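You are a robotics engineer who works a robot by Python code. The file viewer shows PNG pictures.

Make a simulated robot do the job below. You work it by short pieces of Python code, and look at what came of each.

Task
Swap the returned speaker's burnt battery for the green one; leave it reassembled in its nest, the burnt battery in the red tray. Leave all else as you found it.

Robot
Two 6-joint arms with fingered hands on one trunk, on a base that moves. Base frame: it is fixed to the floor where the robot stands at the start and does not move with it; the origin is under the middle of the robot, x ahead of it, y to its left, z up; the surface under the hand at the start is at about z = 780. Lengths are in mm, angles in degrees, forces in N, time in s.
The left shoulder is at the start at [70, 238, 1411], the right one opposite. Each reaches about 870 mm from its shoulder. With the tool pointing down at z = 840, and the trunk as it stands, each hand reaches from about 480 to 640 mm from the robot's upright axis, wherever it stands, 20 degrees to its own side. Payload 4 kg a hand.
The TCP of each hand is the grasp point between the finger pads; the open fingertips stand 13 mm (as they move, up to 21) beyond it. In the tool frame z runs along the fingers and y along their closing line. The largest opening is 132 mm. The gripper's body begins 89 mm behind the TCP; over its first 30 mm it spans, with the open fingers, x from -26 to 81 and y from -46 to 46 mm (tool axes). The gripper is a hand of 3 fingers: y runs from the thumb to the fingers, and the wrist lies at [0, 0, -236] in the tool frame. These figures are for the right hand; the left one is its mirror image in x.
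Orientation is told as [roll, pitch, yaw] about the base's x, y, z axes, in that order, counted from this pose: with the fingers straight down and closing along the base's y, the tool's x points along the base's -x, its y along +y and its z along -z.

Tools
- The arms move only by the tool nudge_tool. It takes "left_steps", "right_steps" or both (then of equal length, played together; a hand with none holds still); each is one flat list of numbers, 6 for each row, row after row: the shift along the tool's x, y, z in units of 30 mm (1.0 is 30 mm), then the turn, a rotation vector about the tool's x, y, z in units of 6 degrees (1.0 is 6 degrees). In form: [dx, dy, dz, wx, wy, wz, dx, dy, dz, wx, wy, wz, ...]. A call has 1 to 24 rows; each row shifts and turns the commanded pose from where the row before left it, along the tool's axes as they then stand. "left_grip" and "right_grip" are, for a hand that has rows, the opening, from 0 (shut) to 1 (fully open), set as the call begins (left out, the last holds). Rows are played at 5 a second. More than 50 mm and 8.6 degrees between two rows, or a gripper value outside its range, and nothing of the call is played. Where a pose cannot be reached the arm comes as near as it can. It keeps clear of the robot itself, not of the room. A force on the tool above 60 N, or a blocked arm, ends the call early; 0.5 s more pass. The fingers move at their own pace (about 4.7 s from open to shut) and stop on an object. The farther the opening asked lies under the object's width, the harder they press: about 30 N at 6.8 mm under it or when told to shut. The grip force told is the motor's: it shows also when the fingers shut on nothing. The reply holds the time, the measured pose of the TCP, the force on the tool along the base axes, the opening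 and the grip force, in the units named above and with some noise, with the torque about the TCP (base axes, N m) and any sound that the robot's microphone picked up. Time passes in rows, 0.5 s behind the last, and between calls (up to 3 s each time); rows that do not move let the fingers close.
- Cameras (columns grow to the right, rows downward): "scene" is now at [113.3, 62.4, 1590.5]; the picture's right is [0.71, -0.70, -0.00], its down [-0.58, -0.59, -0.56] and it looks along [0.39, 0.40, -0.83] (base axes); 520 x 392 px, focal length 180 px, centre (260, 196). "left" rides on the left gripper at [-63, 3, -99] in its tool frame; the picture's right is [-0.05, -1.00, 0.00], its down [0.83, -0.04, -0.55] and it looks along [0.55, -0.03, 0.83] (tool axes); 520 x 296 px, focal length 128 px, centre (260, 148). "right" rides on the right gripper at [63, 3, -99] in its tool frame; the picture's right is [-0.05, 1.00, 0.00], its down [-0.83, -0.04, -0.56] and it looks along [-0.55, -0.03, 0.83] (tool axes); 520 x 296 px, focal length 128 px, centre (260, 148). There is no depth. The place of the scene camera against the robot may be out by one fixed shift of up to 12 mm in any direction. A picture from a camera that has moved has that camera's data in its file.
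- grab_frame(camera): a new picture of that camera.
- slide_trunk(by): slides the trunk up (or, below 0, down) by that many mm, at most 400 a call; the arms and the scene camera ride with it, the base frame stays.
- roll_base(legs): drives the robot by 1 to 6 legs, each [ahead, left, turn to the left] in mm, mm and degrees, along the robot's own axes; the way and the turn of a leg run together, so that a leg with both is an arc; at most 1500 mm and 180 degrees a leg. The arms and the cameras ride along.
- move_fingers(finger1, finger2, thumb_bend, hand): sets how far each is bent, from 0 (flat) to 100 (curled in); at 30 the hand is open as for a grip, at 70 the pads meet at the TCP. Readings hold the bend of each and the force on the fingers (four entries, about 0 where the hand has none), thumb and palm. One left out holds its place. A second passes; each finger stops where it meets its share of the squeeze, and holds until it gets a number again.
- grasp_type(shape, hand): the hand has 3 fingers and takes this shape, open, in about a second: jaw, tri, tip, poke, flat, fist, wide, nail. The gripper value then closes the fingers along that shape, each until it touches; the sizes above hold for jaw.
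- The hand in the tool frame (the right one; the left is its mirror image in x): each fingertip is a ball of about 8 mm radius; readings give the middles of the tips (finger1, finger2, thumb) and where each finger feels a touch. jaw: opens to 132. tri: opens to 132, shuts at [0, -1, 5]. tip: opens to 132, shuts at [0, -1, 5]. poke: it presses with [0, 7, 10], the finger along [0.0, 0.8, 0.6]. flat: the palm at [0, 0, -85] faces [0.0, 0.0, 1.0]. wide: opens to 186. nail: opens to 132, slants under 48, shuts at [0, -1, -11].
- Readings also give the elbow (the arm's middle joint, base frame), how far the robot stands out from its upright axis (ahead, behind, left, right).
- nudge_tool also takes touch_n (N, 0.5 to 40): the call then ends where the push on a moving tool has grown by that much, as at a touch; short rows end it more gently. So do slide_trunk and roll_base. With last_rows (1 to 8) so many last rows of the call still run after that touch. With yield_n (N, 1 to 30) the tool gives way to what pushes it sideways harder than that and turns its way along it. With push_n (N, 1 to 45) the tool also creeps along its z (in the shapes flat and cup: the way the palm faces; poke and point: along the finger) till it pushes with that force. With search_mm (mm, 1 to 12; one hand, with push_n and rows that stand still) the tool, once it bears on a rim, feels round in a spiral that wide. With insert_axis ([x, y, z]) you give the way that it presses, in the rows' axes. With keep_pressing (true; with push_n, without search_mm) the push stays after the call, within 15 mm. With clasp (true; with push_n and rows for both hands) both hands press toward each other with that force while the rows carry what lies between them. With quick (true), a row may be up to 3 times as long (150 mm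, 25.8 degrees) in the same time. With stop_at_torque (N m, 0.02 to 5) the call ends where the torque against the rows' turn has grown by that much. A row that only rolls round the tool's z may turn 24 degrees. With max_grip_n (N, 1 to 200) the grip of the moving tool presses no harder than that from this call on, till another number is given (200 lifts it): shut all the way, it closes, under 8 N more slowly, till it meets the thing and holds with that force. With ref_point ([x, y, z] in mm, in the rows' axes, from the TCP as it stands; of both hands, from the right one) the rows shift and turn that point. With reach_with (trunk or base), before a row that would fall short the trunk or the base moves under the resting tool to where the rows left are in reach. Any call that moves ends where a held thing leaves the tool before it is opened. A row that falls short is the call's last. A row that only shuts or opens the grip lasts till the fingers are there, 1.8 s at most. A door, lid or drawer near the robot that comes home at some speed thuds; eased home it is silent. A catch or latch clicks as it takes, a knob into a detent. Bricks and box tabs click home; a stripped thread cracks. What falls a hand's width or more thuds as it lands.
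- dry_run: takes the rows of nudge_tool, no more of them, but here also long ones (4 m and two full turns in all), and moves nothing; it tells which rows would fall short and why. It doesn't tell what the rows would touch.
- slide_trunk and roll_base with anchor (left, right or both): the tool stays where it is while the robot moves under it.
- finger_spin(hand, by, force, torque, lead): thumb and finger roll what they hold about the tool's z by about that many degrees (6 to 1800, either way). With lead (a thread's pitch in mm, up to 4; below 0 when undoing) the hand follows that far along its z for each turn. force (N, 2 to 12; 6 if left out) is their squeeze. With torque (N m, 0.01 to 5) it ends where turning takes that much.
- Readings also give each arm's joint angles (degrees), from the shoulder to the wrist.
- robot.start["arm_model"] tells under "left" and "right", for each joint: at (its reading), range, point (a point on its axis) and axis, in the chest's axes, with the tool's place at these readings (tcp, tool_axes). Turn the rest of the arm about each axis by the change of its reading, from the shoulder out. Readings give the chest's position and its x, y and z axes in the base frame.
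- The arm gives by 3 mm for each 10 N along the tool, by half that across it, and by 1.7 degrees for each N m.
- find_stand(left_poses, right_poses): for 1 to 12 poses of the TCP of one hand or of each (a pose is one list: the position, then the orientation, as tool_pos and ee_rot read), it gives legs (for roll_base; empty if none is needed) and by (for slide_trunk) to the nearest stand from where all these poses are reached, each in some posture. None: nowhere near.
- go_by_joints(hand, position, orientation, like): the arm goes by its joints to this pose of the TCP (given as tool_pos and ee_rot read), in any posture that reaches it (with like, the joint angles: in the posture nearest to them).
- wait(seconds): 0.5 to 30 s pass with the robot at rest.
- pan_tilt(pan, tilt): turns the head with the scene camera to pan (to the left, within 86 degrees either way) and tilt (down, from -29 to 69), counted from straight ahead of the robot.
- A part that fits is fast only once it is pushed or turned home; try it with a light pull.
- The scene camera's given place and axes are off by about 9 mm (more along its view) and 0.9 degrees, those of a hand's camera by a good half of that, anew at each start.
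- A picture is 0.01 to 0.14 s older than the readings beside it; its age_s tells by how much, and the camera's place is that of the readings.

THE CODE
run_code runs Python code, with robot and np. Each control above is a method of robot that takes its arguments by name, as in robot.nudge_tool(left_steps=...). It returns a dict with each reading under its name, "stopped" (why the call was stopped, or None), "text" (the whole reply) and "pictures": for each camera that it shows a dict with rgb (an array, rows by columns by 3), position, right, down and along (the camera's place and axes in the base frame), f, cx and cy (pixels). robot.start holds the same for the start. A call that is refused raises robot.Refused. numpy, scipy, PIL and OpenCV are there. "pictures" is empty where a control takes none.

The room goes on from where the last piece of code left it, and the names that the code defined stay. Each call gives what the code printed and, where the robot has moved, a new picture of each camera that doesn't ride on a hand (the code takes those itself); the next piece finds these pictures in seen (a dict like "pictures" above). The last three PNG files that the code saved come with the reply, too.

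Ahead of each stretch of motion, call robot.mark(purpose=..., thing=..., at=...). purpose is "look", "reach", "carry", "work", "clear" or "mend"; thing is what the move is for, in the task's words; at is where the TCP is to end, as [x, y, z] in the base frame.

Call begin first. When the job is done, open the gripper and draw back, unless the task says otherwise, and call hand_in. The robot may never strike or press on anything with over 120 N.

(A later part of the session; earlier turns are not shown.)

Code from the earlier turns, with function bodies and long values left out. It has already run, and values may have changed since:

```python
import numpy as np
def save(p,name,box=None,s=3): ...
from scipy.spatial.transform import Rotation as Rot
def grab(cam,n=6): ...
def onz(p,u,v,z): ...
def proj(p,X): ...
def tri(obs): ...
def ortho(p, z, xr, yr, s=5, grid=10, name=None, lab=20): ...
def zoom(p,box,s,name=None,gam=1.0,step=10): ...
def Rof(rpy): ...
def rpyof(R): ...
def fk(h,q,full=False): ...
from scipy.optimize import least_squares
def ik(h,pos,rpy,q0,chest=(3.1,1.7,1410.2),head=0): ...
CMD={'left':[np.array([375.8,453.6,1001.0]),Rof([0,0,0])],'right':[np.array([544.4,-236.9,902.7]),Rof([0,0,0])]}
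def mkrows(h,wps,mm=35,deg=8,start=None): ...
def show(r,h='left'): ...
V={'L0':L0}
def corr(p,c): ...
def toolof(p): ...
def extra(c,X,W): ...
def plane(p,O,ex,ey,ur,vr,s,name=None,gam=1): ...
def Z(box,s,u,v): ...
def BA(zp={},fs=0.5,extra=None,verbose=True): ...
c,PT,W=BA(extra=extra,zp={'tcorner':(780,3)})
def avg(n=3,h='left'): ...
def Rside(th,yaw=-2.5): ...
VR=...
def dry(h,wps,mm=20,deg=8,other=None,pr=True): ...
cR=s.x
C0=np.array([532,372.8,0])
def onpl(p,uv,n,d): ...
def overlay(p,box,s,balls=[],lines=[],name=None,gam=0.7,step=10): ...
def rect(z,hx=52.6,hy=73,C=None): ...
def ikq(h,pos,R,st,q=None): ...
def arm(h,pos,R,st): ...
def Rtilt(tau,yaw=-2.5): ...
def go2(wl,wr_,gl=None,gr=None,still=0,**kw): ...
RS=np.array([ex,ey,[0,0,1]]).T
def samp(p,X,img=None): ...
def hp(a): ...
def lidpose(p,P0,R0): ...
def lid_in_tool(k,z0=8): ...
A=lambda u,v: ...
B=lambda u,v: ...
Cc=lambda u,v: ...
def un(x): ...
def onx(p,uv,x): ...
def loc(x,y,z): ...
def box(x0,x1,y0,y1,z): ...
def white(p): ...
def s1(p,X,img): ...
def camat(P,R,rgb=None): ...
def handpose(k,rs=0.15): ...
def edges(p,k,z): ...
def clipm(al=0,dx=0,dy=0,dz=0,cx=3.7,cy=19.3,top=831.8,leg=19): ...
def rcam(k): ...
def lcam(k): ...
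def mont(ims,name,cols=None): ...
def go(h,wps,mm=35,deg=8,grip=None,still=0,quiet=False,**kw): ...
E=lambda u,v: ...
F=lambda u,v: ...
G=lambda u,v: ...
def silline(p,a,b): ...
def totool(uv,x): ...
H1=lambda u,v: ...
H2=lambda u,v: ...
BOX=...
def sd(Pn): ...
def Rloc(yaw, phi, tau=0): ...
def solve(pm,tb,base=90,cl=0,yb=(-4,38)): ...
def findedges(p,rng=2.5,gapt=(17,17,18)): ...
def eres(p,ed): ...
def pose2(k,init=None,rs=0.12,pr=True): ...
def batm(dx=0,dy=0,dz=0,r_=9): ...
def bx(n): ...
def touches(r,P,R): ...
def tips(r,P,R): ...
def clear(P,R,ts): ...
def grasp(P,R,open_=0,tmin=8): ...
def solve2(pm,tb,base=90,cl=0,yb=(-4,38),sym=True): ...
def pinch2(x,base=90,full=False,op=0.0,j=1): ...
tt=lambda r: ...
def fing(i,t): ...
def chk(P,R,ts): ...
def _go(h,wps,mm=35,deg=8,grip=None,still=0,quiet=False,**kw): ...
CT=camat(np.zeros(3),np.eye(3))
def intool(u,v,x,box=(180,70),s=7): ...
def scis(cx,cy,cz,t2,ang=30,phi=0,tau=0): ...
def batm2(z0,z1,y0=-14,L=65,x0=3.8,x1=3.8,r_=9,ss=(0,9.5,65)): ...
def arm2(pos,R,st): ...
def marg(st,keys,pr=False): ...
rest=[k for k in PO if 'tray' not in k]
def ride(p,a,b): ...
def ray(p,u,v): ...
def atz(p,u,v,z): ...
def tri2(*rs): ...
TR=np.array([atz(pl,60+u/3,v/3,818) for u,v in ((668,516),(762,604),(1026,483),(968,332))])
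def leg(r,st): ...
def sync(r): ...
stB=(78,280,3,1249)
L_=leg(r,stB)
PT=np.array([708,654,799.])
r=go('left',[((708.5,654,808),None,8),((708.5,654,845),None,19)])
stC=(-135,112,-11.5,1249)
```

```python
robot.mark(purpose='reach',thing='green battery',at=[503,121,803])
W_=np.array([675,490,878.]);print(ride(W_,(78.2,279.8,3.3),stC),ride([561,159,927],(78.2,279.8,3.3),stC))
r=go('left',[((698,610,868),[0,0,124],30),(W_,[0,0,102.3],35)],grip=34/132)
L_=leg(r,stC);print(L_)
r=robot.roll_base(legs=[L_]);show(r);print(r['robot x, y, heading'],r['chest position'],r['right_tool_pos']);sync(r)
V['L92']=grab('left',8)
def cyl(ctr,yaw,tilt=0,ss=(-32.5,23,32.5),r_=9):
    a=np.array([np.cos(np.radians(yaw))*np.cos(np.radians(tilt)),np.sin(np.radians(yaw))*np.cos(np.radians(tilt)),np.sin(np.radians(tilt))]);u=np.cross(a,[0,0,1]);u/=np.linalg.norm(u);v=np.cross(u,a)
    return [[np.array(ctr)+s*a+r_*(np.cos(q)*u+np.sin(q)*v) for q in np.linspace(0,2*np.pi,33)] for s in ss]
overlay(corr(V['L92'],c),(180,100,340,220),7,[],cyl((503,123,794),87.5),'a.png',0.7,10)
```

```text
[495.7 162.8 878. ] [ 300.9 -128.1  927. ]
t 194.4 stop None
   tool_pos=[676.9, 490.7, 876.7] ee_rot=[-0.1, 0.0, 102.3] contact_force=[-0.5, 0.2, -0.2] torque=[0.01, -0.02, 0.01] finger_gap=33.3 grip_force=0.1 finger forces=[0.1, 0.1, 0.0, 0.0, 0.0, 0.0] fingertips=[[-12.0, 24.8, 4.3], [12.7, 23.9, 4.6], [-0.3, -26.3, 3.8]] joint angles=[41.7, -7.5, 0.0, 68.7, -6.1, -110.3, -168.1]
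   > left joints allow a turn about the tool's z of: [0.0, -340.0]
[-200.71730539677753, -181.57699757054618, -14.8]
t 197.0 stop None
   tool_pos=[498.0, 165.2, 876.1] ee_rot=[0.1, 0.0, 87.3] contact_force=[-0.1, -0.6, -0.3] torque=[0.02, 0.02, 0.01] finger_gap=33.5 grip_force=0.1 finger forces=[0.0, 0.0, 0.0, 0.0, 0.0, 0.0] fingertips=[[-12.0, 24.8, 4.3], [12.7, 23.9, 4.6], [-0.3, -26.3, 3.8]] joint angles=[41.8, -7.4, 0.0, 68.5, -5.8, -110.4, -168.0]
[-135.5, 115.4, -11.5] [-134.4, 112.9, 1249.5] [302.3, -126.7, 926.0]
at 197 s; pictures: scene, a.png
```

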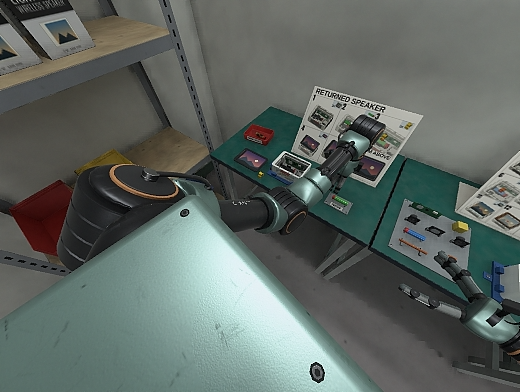

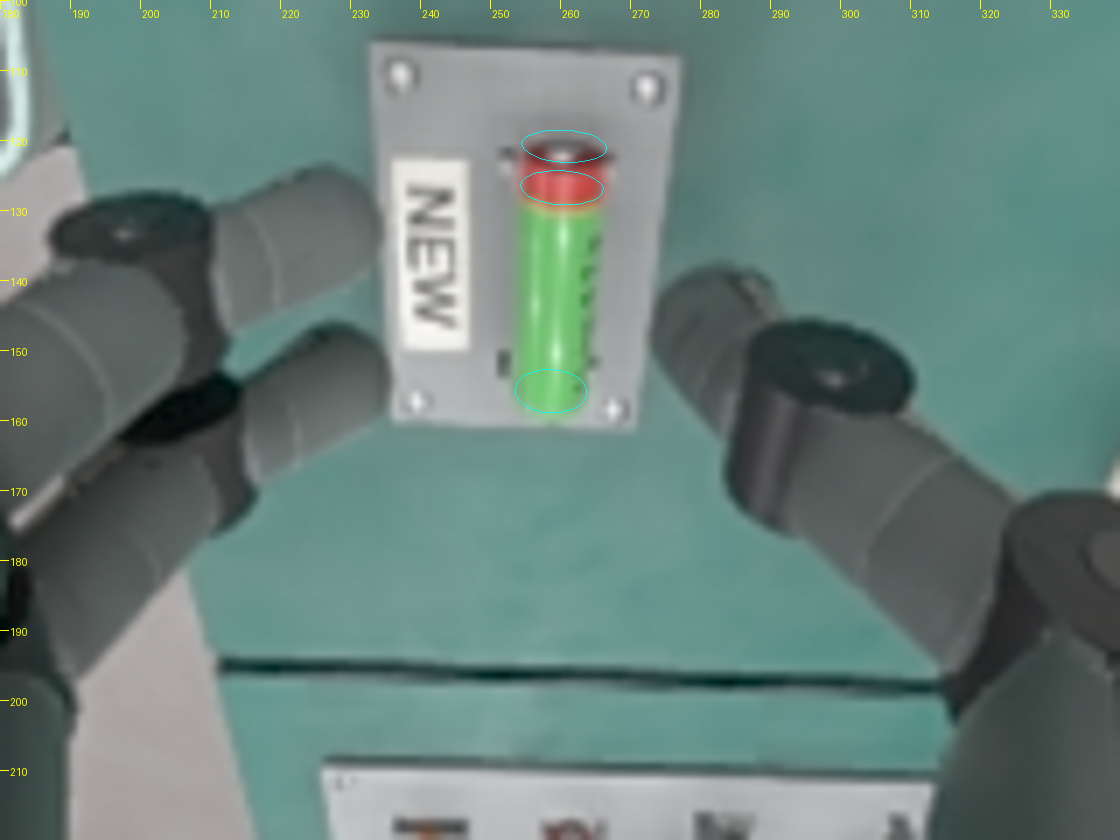

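```python
RN=Rof([0,0,87.5])
r=go('left',[((502,130,845),RN,25),((503.5,118.5,822),RN,15)],grip=28/132,still=1)
V['L93']=grab('left',10)
overlay(corr(V['L93'],c),(200,60,320,170),9,[],cyl((503.5,121,794),87.5),'a.png',0.7,10)
overlay(corr(V['L92'],c),(235,110,285,170),14,[],cyl((503.5,121,794),87.5),'b.png',0.7,10)
overlay(corr(VR['R61'],cR),(255,150,310,210),14,[],cyl((503.5,121,794),87.5),'c.png',0.7,10)
print(toolof(V['L93'])[0],toolof(V['L92'])[0])
```

```text
t 198.1 stop None
   tool_pos=[504.6, 117.2, 823.4] ee_rot=[0.1, 0.0, 87.3] contact_force=[-0.4, 0.4, -0.3] torque=[0.0, 0.01, -0.01] finger_gap=29.0 grip_force=0.1 finger forces=[0.0, 0.0, 0.0, 0.1, 0.1, 0.0] fingertips=[[-12.3, 21.3, 4.7], [11.9, 22.0, 4.9], [0.0, -23.2, 4.0]] joint angles=[44.5, -11.3, 0.0, 53.0, -8.1, -98.0, -164.1]
   > left joints allow a turn about the tool's z of: [0.0, -330.0]
[504.1 115.7 824.9] [497.7 163.2 878.1]
at 198 s; pictures: scene, a.png, b.png, c.png
```

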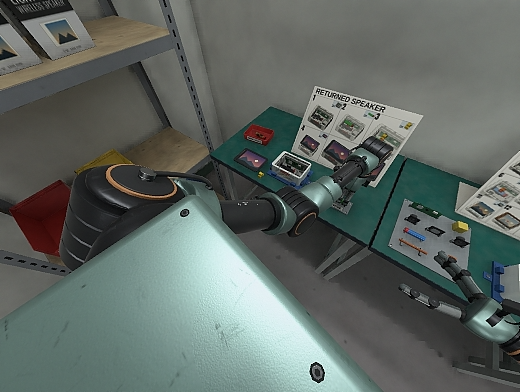

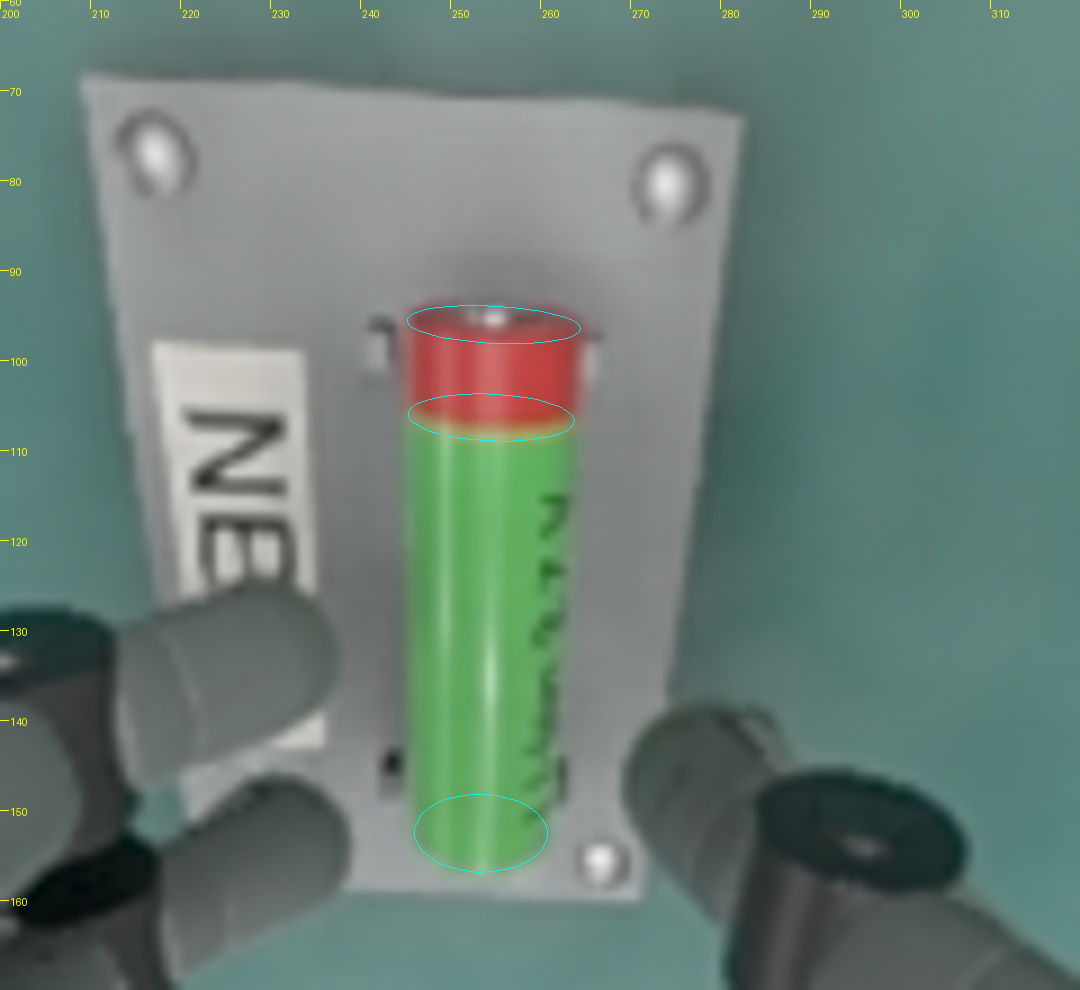

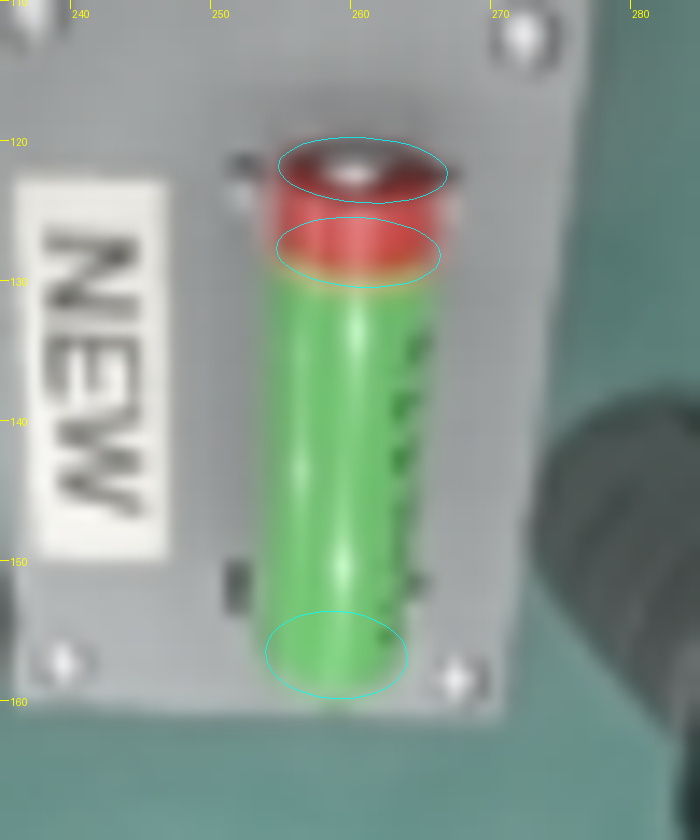

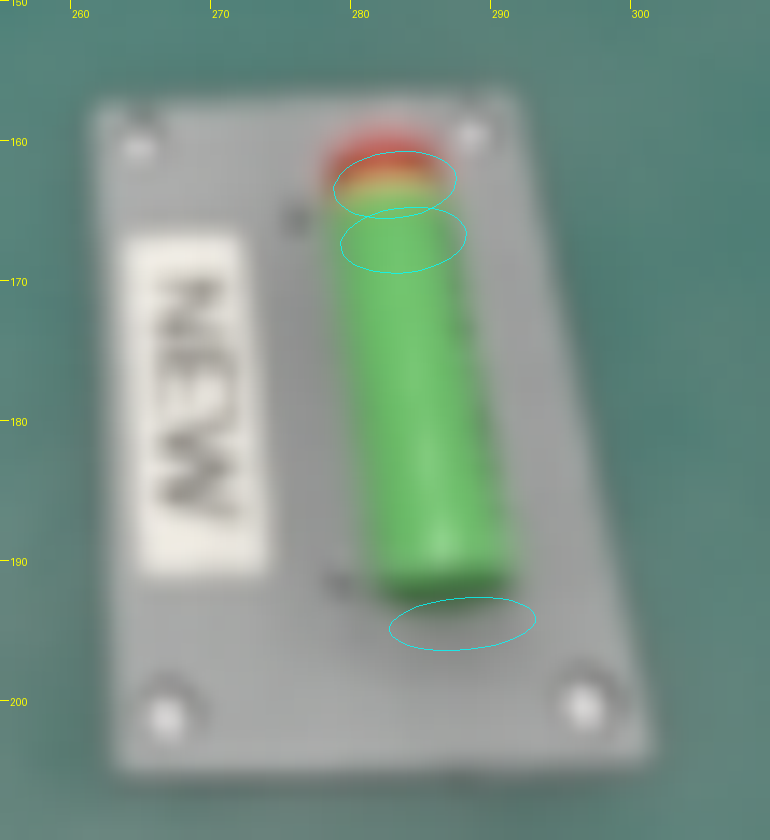

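```python
from scipy.ndimage import map_coordinates as mc
def prof(img,a,b,n=81):
    t=np.linspace(0,1,n)[:,None];q=a+(b-a)*t
    return np.stack([mc(img[...,k],[q[:,1]-0.5,q[:,0]-0.5],order=3) for k in range(3)],1),q
def batpts(x,cam,r_=9,L=65,SS=(-27,-22,-15,-8,0,8,15,19)):
    ctr=x[:3];a=np.array([-np.cos(x[3])*np.cos(x[4]),np.sin(x[3])*np.cos(x[4]),np.sin(x[4])]);o=np.array(cam['position'])
    w=o-ctr;w-=a*(w@a);D=np.linalg.norm(w);w/=D;u=np.cross(a,w);out=[]
    for s in SS:
        for sg in (1,-1):
            n=w*r_/D+sg*u*np.sqrt(1-(r_/D)**2);out.append(('side',ctr+s*a+r_*n,n))
    out.append(('minus',ctr-L/2*a+r_*w,-a));out.append(('band',ctr+(L/2-9.3)*a+r_*w,a))
    return out
def fitbat(k,x0,SS=(-27,-22,-15,-8,0,8,15,19),zs=5,pr=True,use=('side','minus','band')):
    img=V[k]['rgb'];x=np.array(x0,float);x0=x.copy()
    for it in range(3):
        obs=[]
        for nm,X,n in batpts(x,CT,SS=SS):
            p0=proj(CT,X[None])[0];d=proj(CT,(X+n)[None])[0]-p0;d/=np.linalg.norm(d)
            v,q=prof(img,p0-3.5*d,p0+3.5*d);g=v[:,1]-v[:,0] if nm=='band' else v[:,1]-v[:,2]
            a_,b_=g[:10].mean(),g[-10:].mean();f=np.clip((g-b_)/(a_-b_),0,1).mean()
            obs.append((p0+(f-0.5)*7*d,d,float(a_-b_>20 and nm in use)))
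        res=lambda x:np.array([w*((proj(CT,X[None])[0]-p)@d) for (nm,X,n),(p,d,w) in zip(batpts(x,CT,SS=SS),obs)])
        x=least_squares(lambda x:np.r_[res(x)/0.25,(x[2]-x0[2])/zs,(x[4]-x0[4])/0.003],x).x
    if pr: print(k,x[:3].round(2).tolist(),np.degrees(x[3:]).round(2).tolist(),res(x).round(2).tolist())
    return x
xb=fitbat('L93',[-5.9,0.7,29,0,0]);fitbat('L92',[42,-7,83,0,0])
print(CMD['left'][0]+RN@xb[:3])
```

```text
L93 [-5.66, 0.92, 31.03] [-0.25, 0.05] [-0.01, 0.26, 0.05, 0.26, 0.52, 0.11, 0.24, 0.08, 0.25, -0.05, -0.13, 0.13, 0.08, 0.06, -0.09, 0.04, -0.33, -0.21]
L92 [43.69, -7.26, 87.83] [-0.24, 0.04] [0.25, 0.21, -0.01, 0.14, 0.27, 0.27, 0.29, 0.21, 0.3, 0.18, 0.15, 0.16, 0.04, 0.15, -0.25, -0.28, -0.33, -0.24]
[502.8 124.2 791. ]
at 198 s; pictures: none, as the robot has not moved
```

```python
tg=CMD['left'][0]+RN@(xb[:3]-[-2.6,-0.5,8.3]);print(tg)
robot.mark(purpose='reach',thing='green battery',at=[float(v) for v in tg])
r=go('left',[(tg+[0,0,10],None,13),(tg,None,5)],grip=24/132,still=1)
V['L94']=grab('left',8);x1=fitbat('L94',[-2.6,-0.5,8.3,0,0],SS=(-27,-22,8,15,19))
r=go('left',[],grip=0,still=6,max_grip_n=12)
V['L95']=grab('left',8)
zoom(V['L95'],(200,70,320,190),8,'a.png',0.7,10)
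```

```text
[502.2 121.6 799.3]
t 199.3 stop None
   tool_pos=[502.4, 121.5, 800.9] ee_rot=[0.0, 0.0, 87.3] contact_force=[-0.1, -0.2, 0.6] torque=[-0.03, -0.02, -0.01] finger_gap=23.6 grip_force=0.1 finger forces=[0.0, 0.1, 0.1, 0.1, 0.9, 0.1] fingertips=[[-12.3, 19.2, 5.5], [12.2, 20.0, 5.1], [0.0, -21.2, 4.1]] joint angles=[43.6, -10.8, 0.0, 50.7, -7.7, -94.6, -164.1]
   > left_touch: [-, -, [-0.2, -22.9, 14.4]]
   > left joints allow a turn about the tool's z of: [0.0, -330.0]
L94 [-2.41, -1.4, 7.43] [-0.46, 0.07] [0.42, 0.45, 0.33, 0.24, -0.07, 0.11, 0.15, 0.12, 0.09, -0.01, -0.4, -0.23]
t 201.2 stop None
   tool_pos=[502.4, 121.8, 800.6] ee_rot=[0.0, 0.0, 87.3] contact_force=[0.6, 0.2, 0.6] torque=[0.0, 0.0, 0.01] finger_gap=14.2 grip_force=11.9 finger forces=[5.1, 5.8, 0.1, 0.1, 11.1, 0.0] fingertips=[[-11.9, 16.4, 4.9], [12.4, 15.4, 4.8], [0.1, -14.5, 4.2]] joint angles=[43.6, -10.8, 0.0, 50.7, -7.7, -94.6, -164.1]
   > left_mean force: [0.29, 0.03, 1.15]
   > left_touch: [[-12.2, 9.6, 4.7], [10.5, 9.1, 4.8], [-0.1, -9.1, 4.8]]
   > right_mean force: [-0.21, -0.11, -0.09]
   > left joints allow a turn about the tool's z of: [0.0, -330.0]
at 201 s; pictures: scene, a.png
```

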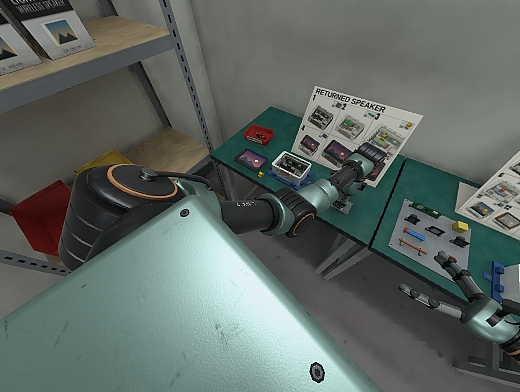

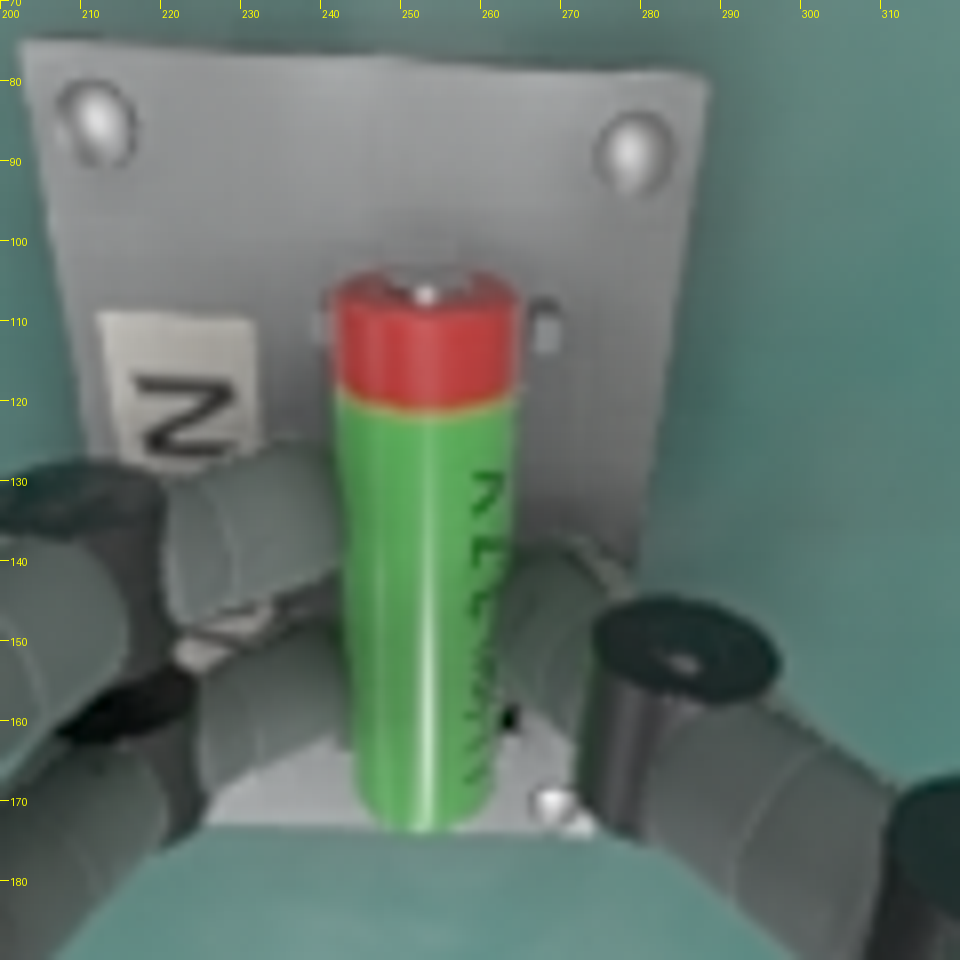

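```python
r=go('left',[(CMD['left'][0]+[0.4,0,0.1],None,0.2),(CMD['left'][0]+[1.0,0,4.8],None,2.5)],grip=21/132,still=1)
r=go('left',[],grip=0,still=6,max_grip_n=10)
V['L96']=grab('left',8);x1=fitbat('L96',[-2.6,0,10,0,0],SS=(-27,-22,15,19))
zoom(V['L96'],(200,70,320,190),8,'a.png',0.7,10)
```

```text
t 203.2 stop None
   tool_pos=[502.7, 121.0, 805.4] ee_rot=[0.1, 0.0, 87.3] contact_force=[0.3, -0.2, -0.2] torque=[-0.01, 0.0, 0.03] finger_gap=20.1 grip_force=0.0 finger forces=[0.1, 0.0, 0.0, 0.0, 0.1, 0.1] fingertips=[[-11.9, 18.4, 4.8], [12.4, 18.1, 4.6], [0.7, -19.4, 3.9]] joint angles=[43.8, -10.8, 0.0, 51.2, -7.7, -95.4, -164.1]
   > left joints allow a turn about the tool's z of: [0.0, -330.0]
t 205.2 stop None
   tool_pos=[502.7, 120.8, 805.4] ee_rot=[0.1, 0.0, 87.3] contact_force=[-0.3, 0.0, 0.8] torque=[-0.02, 0.03, 0.01] finger_gap=10.9 grip_force=9.8 finger forces=[4.4, 4.2, 0.0, 0.0, 8.4, 0.0] fingertips=[[-12.1, 14.4, 6.1], [13.0, 14.0, 5.6], [-0.5, -14.2, 4.1]] joint angles=[43.8, -10.8, 0.0, 51.2, -7.7, -95.4, -164.1]
   > left_mean force: [-0.15, 0.0, 0.33]
   > left_touch: [[-12.1, 9.2, 7.4], [10.7, 8.5, 7.6], [-0.5, -8.5, 6.9]]
   > right_mean force: [-0.04, 0.01, 0.11]
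   > left joints allow a turn about the tool's z of: [0.0, -330.0]
L96 [-1.85, -0.02, 13.28] [1.19, 0.07] [0.57, 0.04, 0.44, 1.02, 0.15, 0.01, -0.04, 0.04, -0.44, -0.26]
at 205 s; pictures: scene, a.png
```

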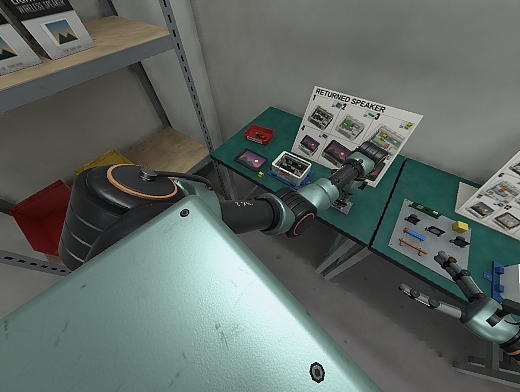

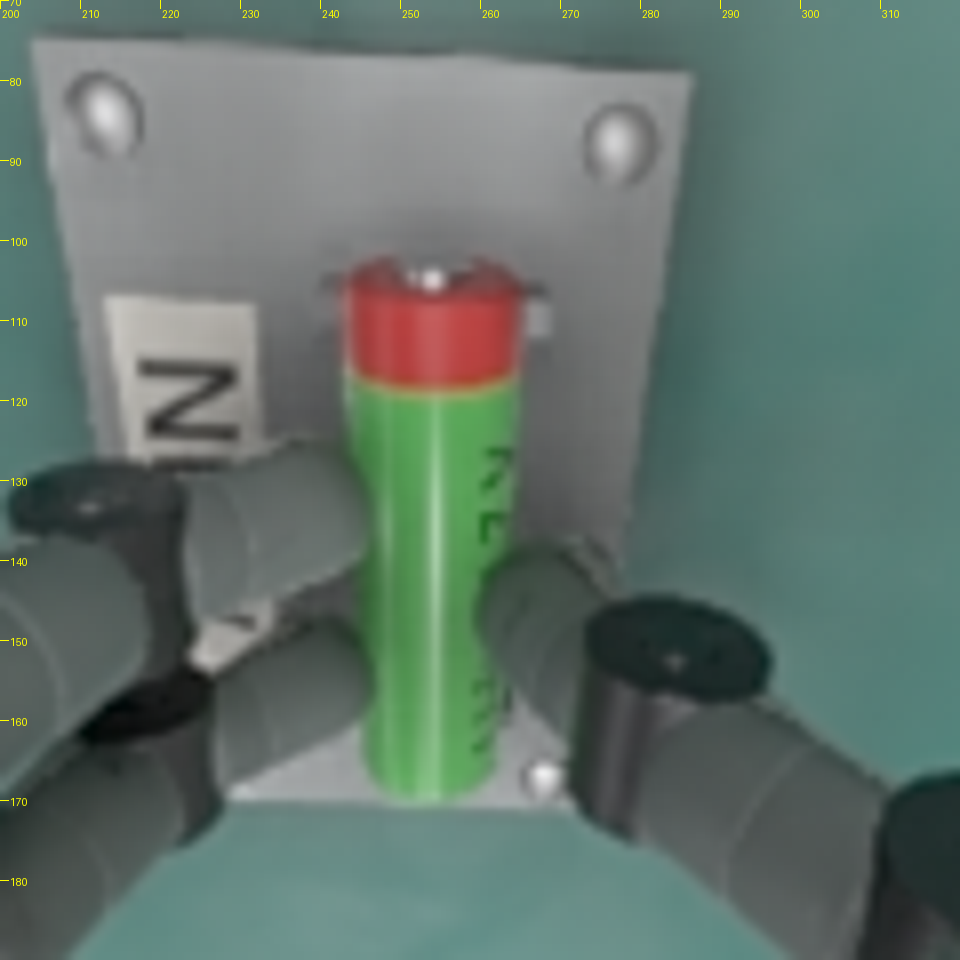

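```python
robot.mark(purpose='carry',thing='green battery',at=[537,394,827])
r=go('left',[(CMD['left'][0]+[0,0,5],None,5),(CMD['left'][0]+[0,4,28],None,12)],still=1)
V['L97']=grab('left',8);x1=fitbat('L97',[-2.6,0,10,0,0],SS=(-29,-27,15,19))
zoom(V['L97'],(200,70,320,190),8,'a.png',0.7,10)
RI=RS@Rloc(-90,5,0);PH=loc(3.0,21,872);p0=CMD['left'][0].copy()
n=14;wp=[]
for i in range(1,n+1):
    u=i/n;s_=u-np.sin(2*np.pi*u)/(2*np.pi)*0.5
    q=p0+(PH-p0)*s_;q[2]=p0[2]+(874-p0[2])*min(1,np.sin(min(1,u/0.45)*np.pi/2))
    wp.append((q,RS@Rloc(-270+180*s_,5*s_,0),100))
print(np.array([w[0] for w in wp]));dry('left',wp+[(loc(3,21,818),None,20)],deg=24)
```

```text
t 206.5 stop None
   tool_pos=[502.0, 125.9, 831.7] ee_rot=[0.1, 0.0, 87.3] contact_force=[-0.1, -0.8, 0.1] torque=[0.03, 0.0, -0.01] finger_gap=10.9 grip_force=10.2 finger forces=[3.8, 4.1, 0.1, 0.1, 8.1, 0.0] fingertips=[[-12.1, 14.4, 6.1], [13.0, 14.0, 5.6], [-0.5, -14.2, 4.1]] joint angles=[43.6, -10.8, 0.0, 56.6, -7.9, -100.5, -164.9]
   > left_touch: [[-11.7, 8.0, 7.3], [11.9, 7.4, 8.3], [0.5, -7.8, 7.3]]
   > left joints allow a turn about the tool's z of: [0.0, -330.0]
L97 [-2.35, 0.12, 12.34] [0.5, 0.09] [0.33, 0.29, 0.33, 0.37, 0.33, 0.21, 0.07, 0.18, -0.44, -0.26]
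[[504.4 135.5 842.4]
 [505.9 147.2 852.1]
 [507.7 162.3 860.6]
 [510.  181.4 867.3]
 [512.9 204.7 871.8]
 [516.1 231.2 873.9]
 [519.6 259.6 874. ]
 [523.  288.  874. ]
 [526.3 314.6 874. ]
 [529.1 337.9 874. ]
 [531.4 357.  874. ]
 [533.3 372.  874. ]
 [534.7 383.8 874. ]
 [535.9 393.6 874. ]]
17 every row is in reach
at 206 s; pictures: scene, a.png
```

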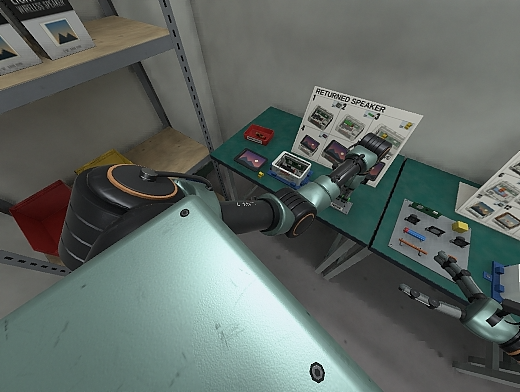

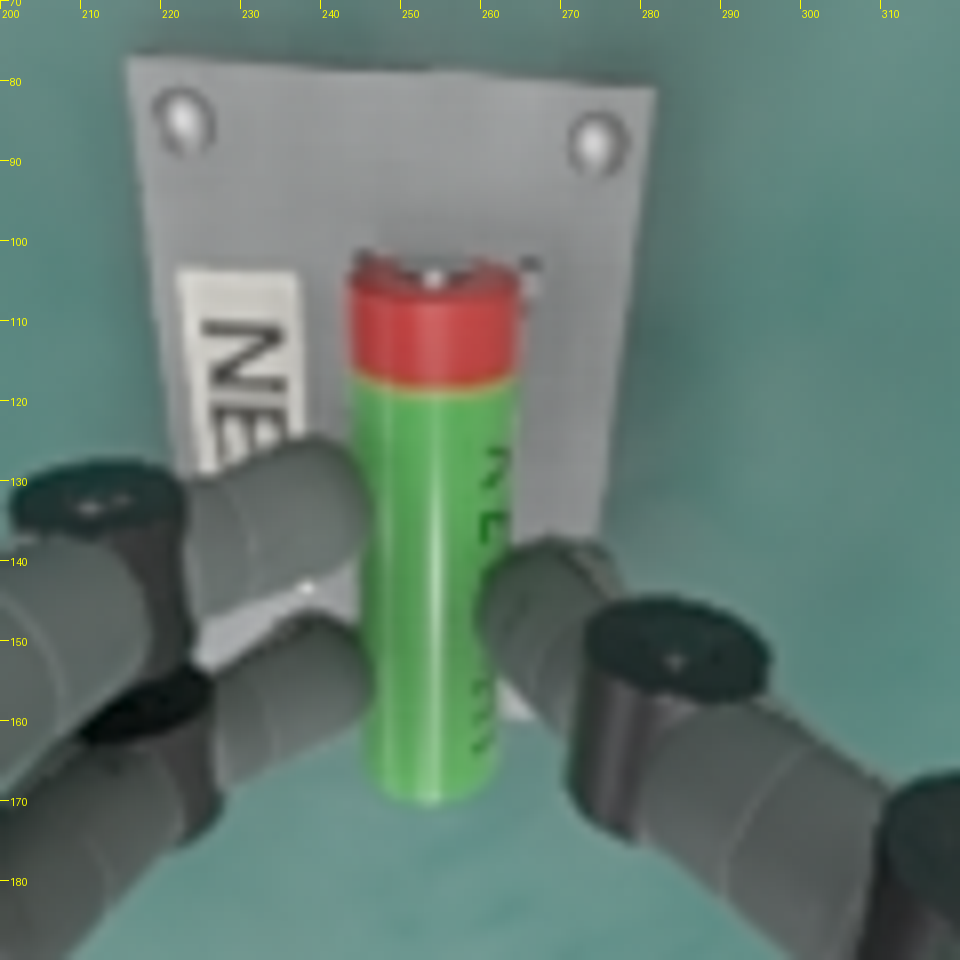

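```python
r=go('left',wp+[(loc(3,21,858),None,16)],deg=24,quick=True,still=1)
V['L98']=grab('left',10);P,R=pose2('L98');x1=fitbat('L98',[-2.6,0,10,0,0],SS=(-29,-27,15,19))
def boxl(b,top=True):
    x0,x1,y0,y1,z0,z1=b;return [[loc(x,y,z1) for x,y in ((x0,y0),(x1,y0),(x1,y1),(x0,y1),(x0,y0))]]
HL=sum([boxl(BOX[k]) for k in ('endR','endL','pFR','pFL','pNR','pNL')],[])
overlay(lcam('L98'),(200,70,320,190),8,[],HL,'a.png',0.6,10)
zoom(V['L98'],(150,40,370,220),5,'b.png',0.6,10)
```

```text
t 210.3 stop None
   tool_pos=[535.1, 392.9, 858.7] ee_rot=[5.1, 0.0, -92.5] contact_force=[0.4, -0.4, -0.2] torque=[-0.01, -0.01, 0.01] finger_gap=10.9 grip_force=9.9 finger forces=[3.9, 4.1, 0.1, 0.0, 8.2, 0.0] fingertips=[[-12.1, 14.4, 6.1], [13.0, 14.0, 5.6], [-0.5, -14.2, 4.1]] joint angles=[37.0, 21.4, 0.0, 69.2, 17.8, -102.1, 1.3]
   > left_touch: [[-12.3, 8.2, 7.3], [10.7, 8.1, 8.3], [-0.2, -8.1, 7.2]]
   > left joints allow a turn about the tool's z of: [170.0, -170.0]
L98 TCP [534.98, 393.96, 860.19] local [2.06, 21.27, 860.19] [5.15, -0.28, -92.34] given [534.5 393.7 860.5] {'oN': (24, 0.04), 'oF': (27, -0.0), 'iN': (26, -0.02), 'iF': (29, -0.02), 'iR': (35, -0.0)}
L98 [-1.78, 0.04, 13.9] [0.79, 0.05] [0.44, 0.41, 0.47, 0.5, 0.14, 0.12, -0.08, -0.06, -0.37, -0.21]
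at 210 s; pictures: scene, a.png, b.png
```

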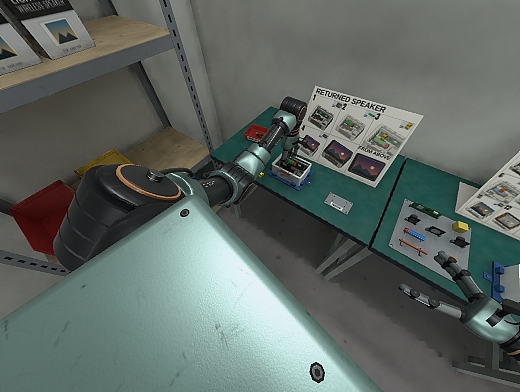

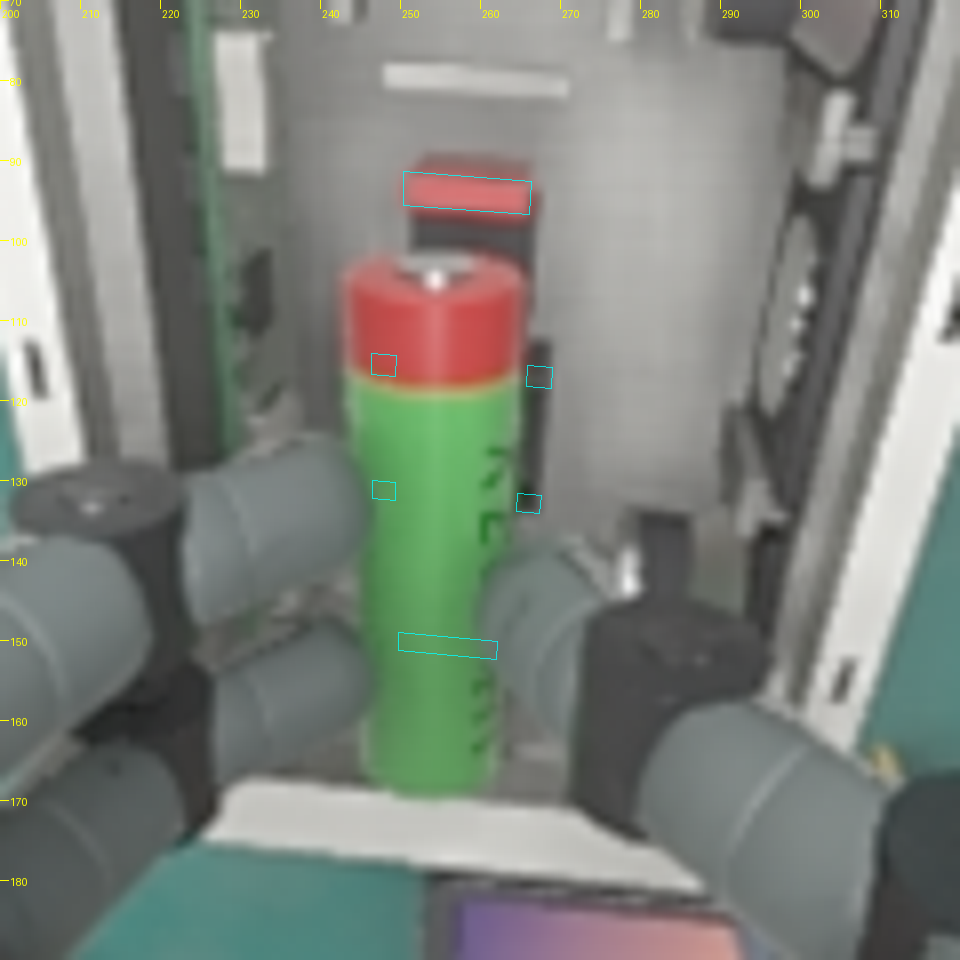

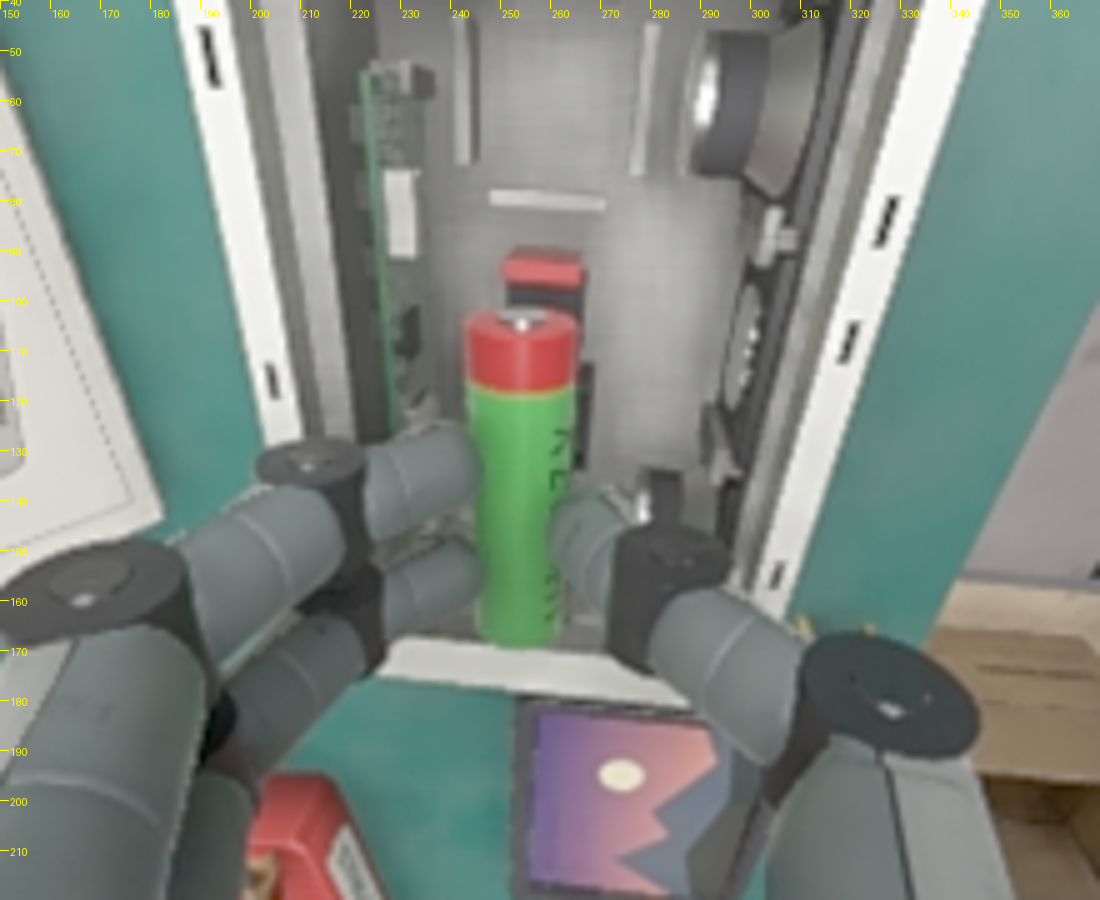

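```python
for k in V:
    Pk,Rk=toolof(V[k]);y=rpyof(Rk)[2]
    if abs(y+92)<8 and abs(Pk[1]-390)<40 and int(k[1:])>20: print(k,Pk,end='; ')
def bat_tool(P,R,xb,ss=(-32.2,22.7,32.2)):
    a=np.array([-np.cos(xb[3]),np.sin(xb[3]),xb[4]]);a/=np.linalg.norm(a);u=np.cross(a,[0,0,1]);u/=np.linalg.norm(u);v=np.cross(u,a)
    return [[P+R@(np.array(xb[:3])+s*a+9*(np.cos(q)*u+np.sin(q)*v)) for q in np.linspace(0,2*np.pi,33)] for s in ss]
XB=[-2.7,0,10.5,0.005,0]
overlay(lcam('L98'),(230,85,280,175),11,[],bat_tool(P,R,XB)+boxl(BOX['endR']),'a.png',0.7,10)
```

```text
L24 [535.8 395.1 870.2]; L25 [537.1 389.5 852.1]; L26 [536.8 389.9 836.2]; L27 [536.7 387.9 836.7]; L28 [538.4 390.8 837. ]; L29 [538.1 400.7 867. ]; L30 [538.1 400.7 867. ]; L31 [537.6 392.3 847.8]; L32 [536.  391.3 834.3]; L33 [536.4 391.5 834.2]; L34 [537.4 390.4 858.2]; L35 [537.5 391.7 885.2]; L36 [525.4 428.4 885.8]; L98 [534.5 393.7 860.5];
at 210 s; pictures: a.png
```

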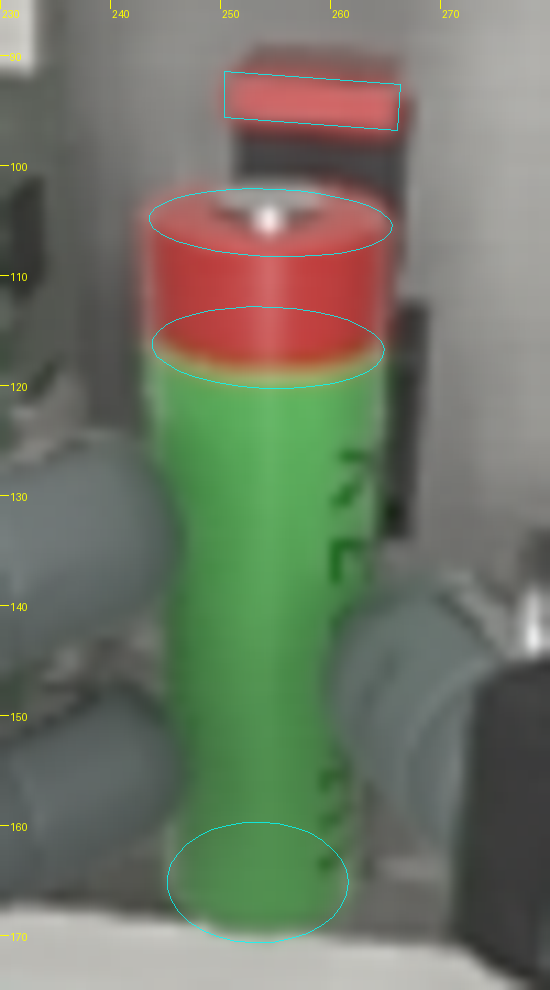

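```python
XB=[-3.8,0.1,10.5,0.005,0]
ims=[overlay(lcam('L98'),(230,80,280,175),9,[],bat_tool(P,R,XB)+boxl(BOX['endR']),None,0.7,10)]
for k in ('L29','L31','L57'):
    pose2(k);ims.append(overlay(lcam(k),(230,75,280,170),9,[],batm2(808.8,808.8,y0=-13,L=64.4,ss=(0,9.5,64.4))+boxl(BOX['endR'])+boxl(BOX['endL']),None,0.6,10))
mont(ims[:2],'a.png',2);mont(ims[2:],'b.png',2)
```

```text
L29 TCP [537.48, 402.16, 866.98] local [4.2, 29.57, 866.98] [-0.13, -9.68, -92.52] given [538.1 400.7 867. ] {'oN': (28, -0.01), 'oF': (30, -0.02), 'iN': (30, 0.03), 'iF': (31, -0.0), 'oR': (21, 0.02), 'iR': (35, 0.01)}
L31 TCP [536.17, 392.88, 848.45] local [3.29, 20.25, 848.45] [0.25, -0.4, -92.48] given [537.6 392.3 847.8] {'oN': (22, 0.02), 'oF': (24, -0.03), 'iN': (24, -0.05), 'iF': (26, 0.05), 'iR': (24, -0.01)}
L57 TCP [535.4, 372.71, 835.39] local [3.4, 0.06, 835.39] [-2.75, -3.62, 78.76] given [534.3 371.9 836.1] {'oN': (11, 0.06), 'oF': (16, -0.08), 'iN': (9, -0.09), 'iF': (14, 0.11), 'oL': (33, -0.05), 'iL': (35, 0.03)}
at 210 s; pictures: a.png, b.png
```

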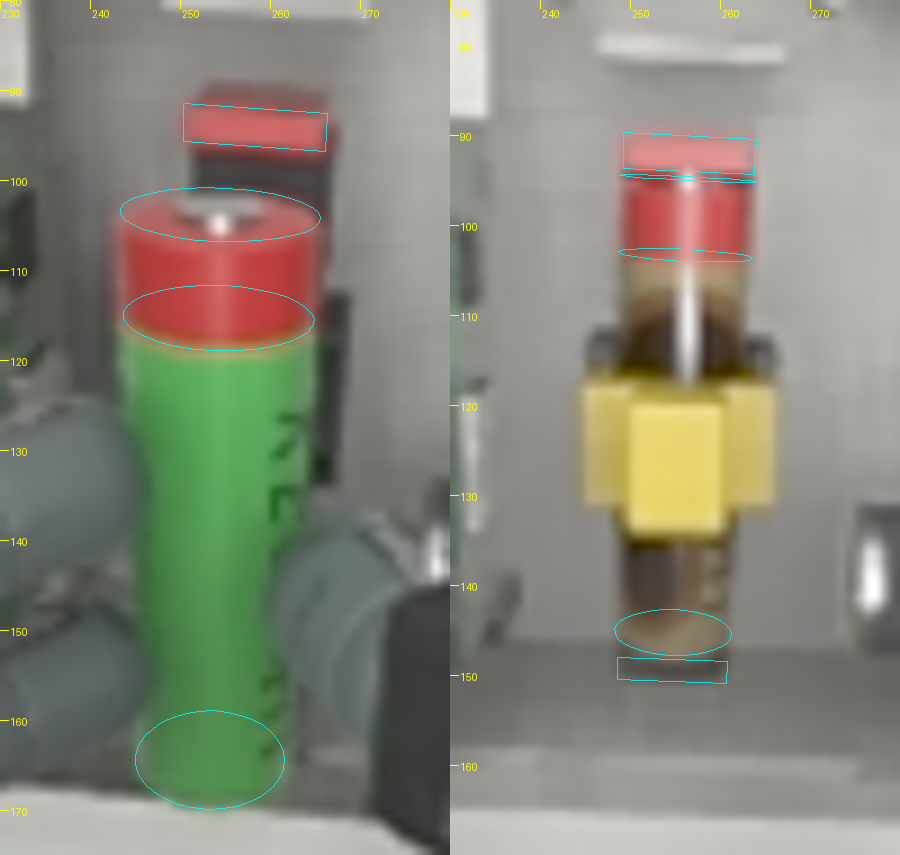

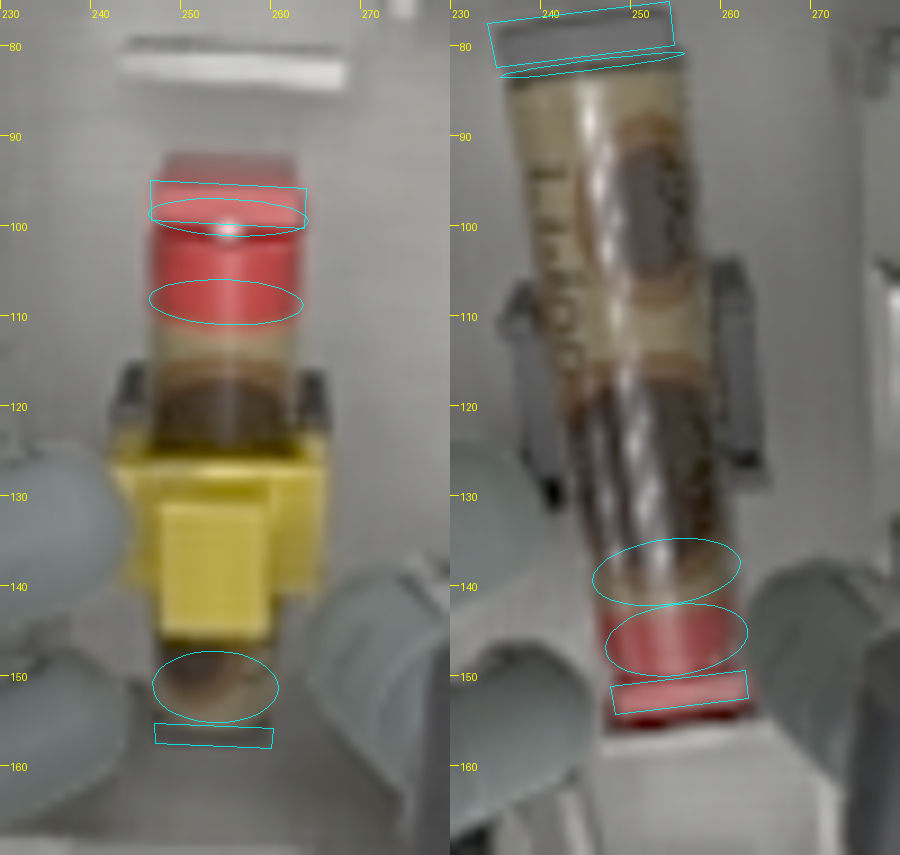

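```python
XB=[-3.6,0.1,10.5,0.005,0];RI=RS@Rloc(-90.3,8,0)
def batloc(P,R): return RS.T@(P+R@np.array(XB[:3])-C0)
print(batloc(P,R),CMD['left'][0]-P)
tg=loc(3.7,19.4,829.5)-RI@np.array(XB[:3])
r=go('left',[(tg+(CMD['left'][0]-P)*[1,1,0.5],RI,8)],still=1)
V['L99']=grab('left',10);P,R=pose2('L99');print(batloc(P,R),CMD['left'][0]-P)
overlay(lcam('L99'),(200,70,320,190),8,[],bat_tool(P,R,XB)+boxl(BOX['endR'])+boxl(BOX['endL']),'a.png',0.7,10)
```

```text
[  3.1  17.6 849.8] [ 0.9 -0.3 -2.2]
t 211.5 stop None
   tool_pos=[533.5, 394.9, 839.8] ee_rot=[7.8, -0.3, -92.7] contact_force=[1.5, 0.3, 0.1] torque=[-0.02, -0.02, 0.01] finger_gap=10.9 grip_force=10.3 finger forces=[3.9, 4.1, 0.0, 0.1, 8.2, 0.0] fingertips=[[-12.1, 14.4, 6.1], [13.0, 14.0, 5.6], [-0.5, -14.2, 4.1]] joint angles=[33.5, 21.9, 0.0, 71.0, 18.9, -97.5, 1.9]
   > left_touch: [[-12.3, 8.1, 7.1], [10.9, 8.1, 7.8], [0.1, -7.6, 6.5]]
   > left joints allow a turn about the tool's z of: [170.0, -170.0]
L99 TCP [534.73, 394.07, 841.12] local [1.8, 21.37, 841.12] [7.98, -0.43, -92.42] given [534.4 394.1 840.9] {'oN': (20, 0.1), 'oF': (25, -0.02), 'iN': (22, -0.09), 'iF': (26, 0.03)}
[  3.4  17.7 830.8] [ 1.4  1.3 -2.3]
at 212 s; pictures: scene, a.png
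```

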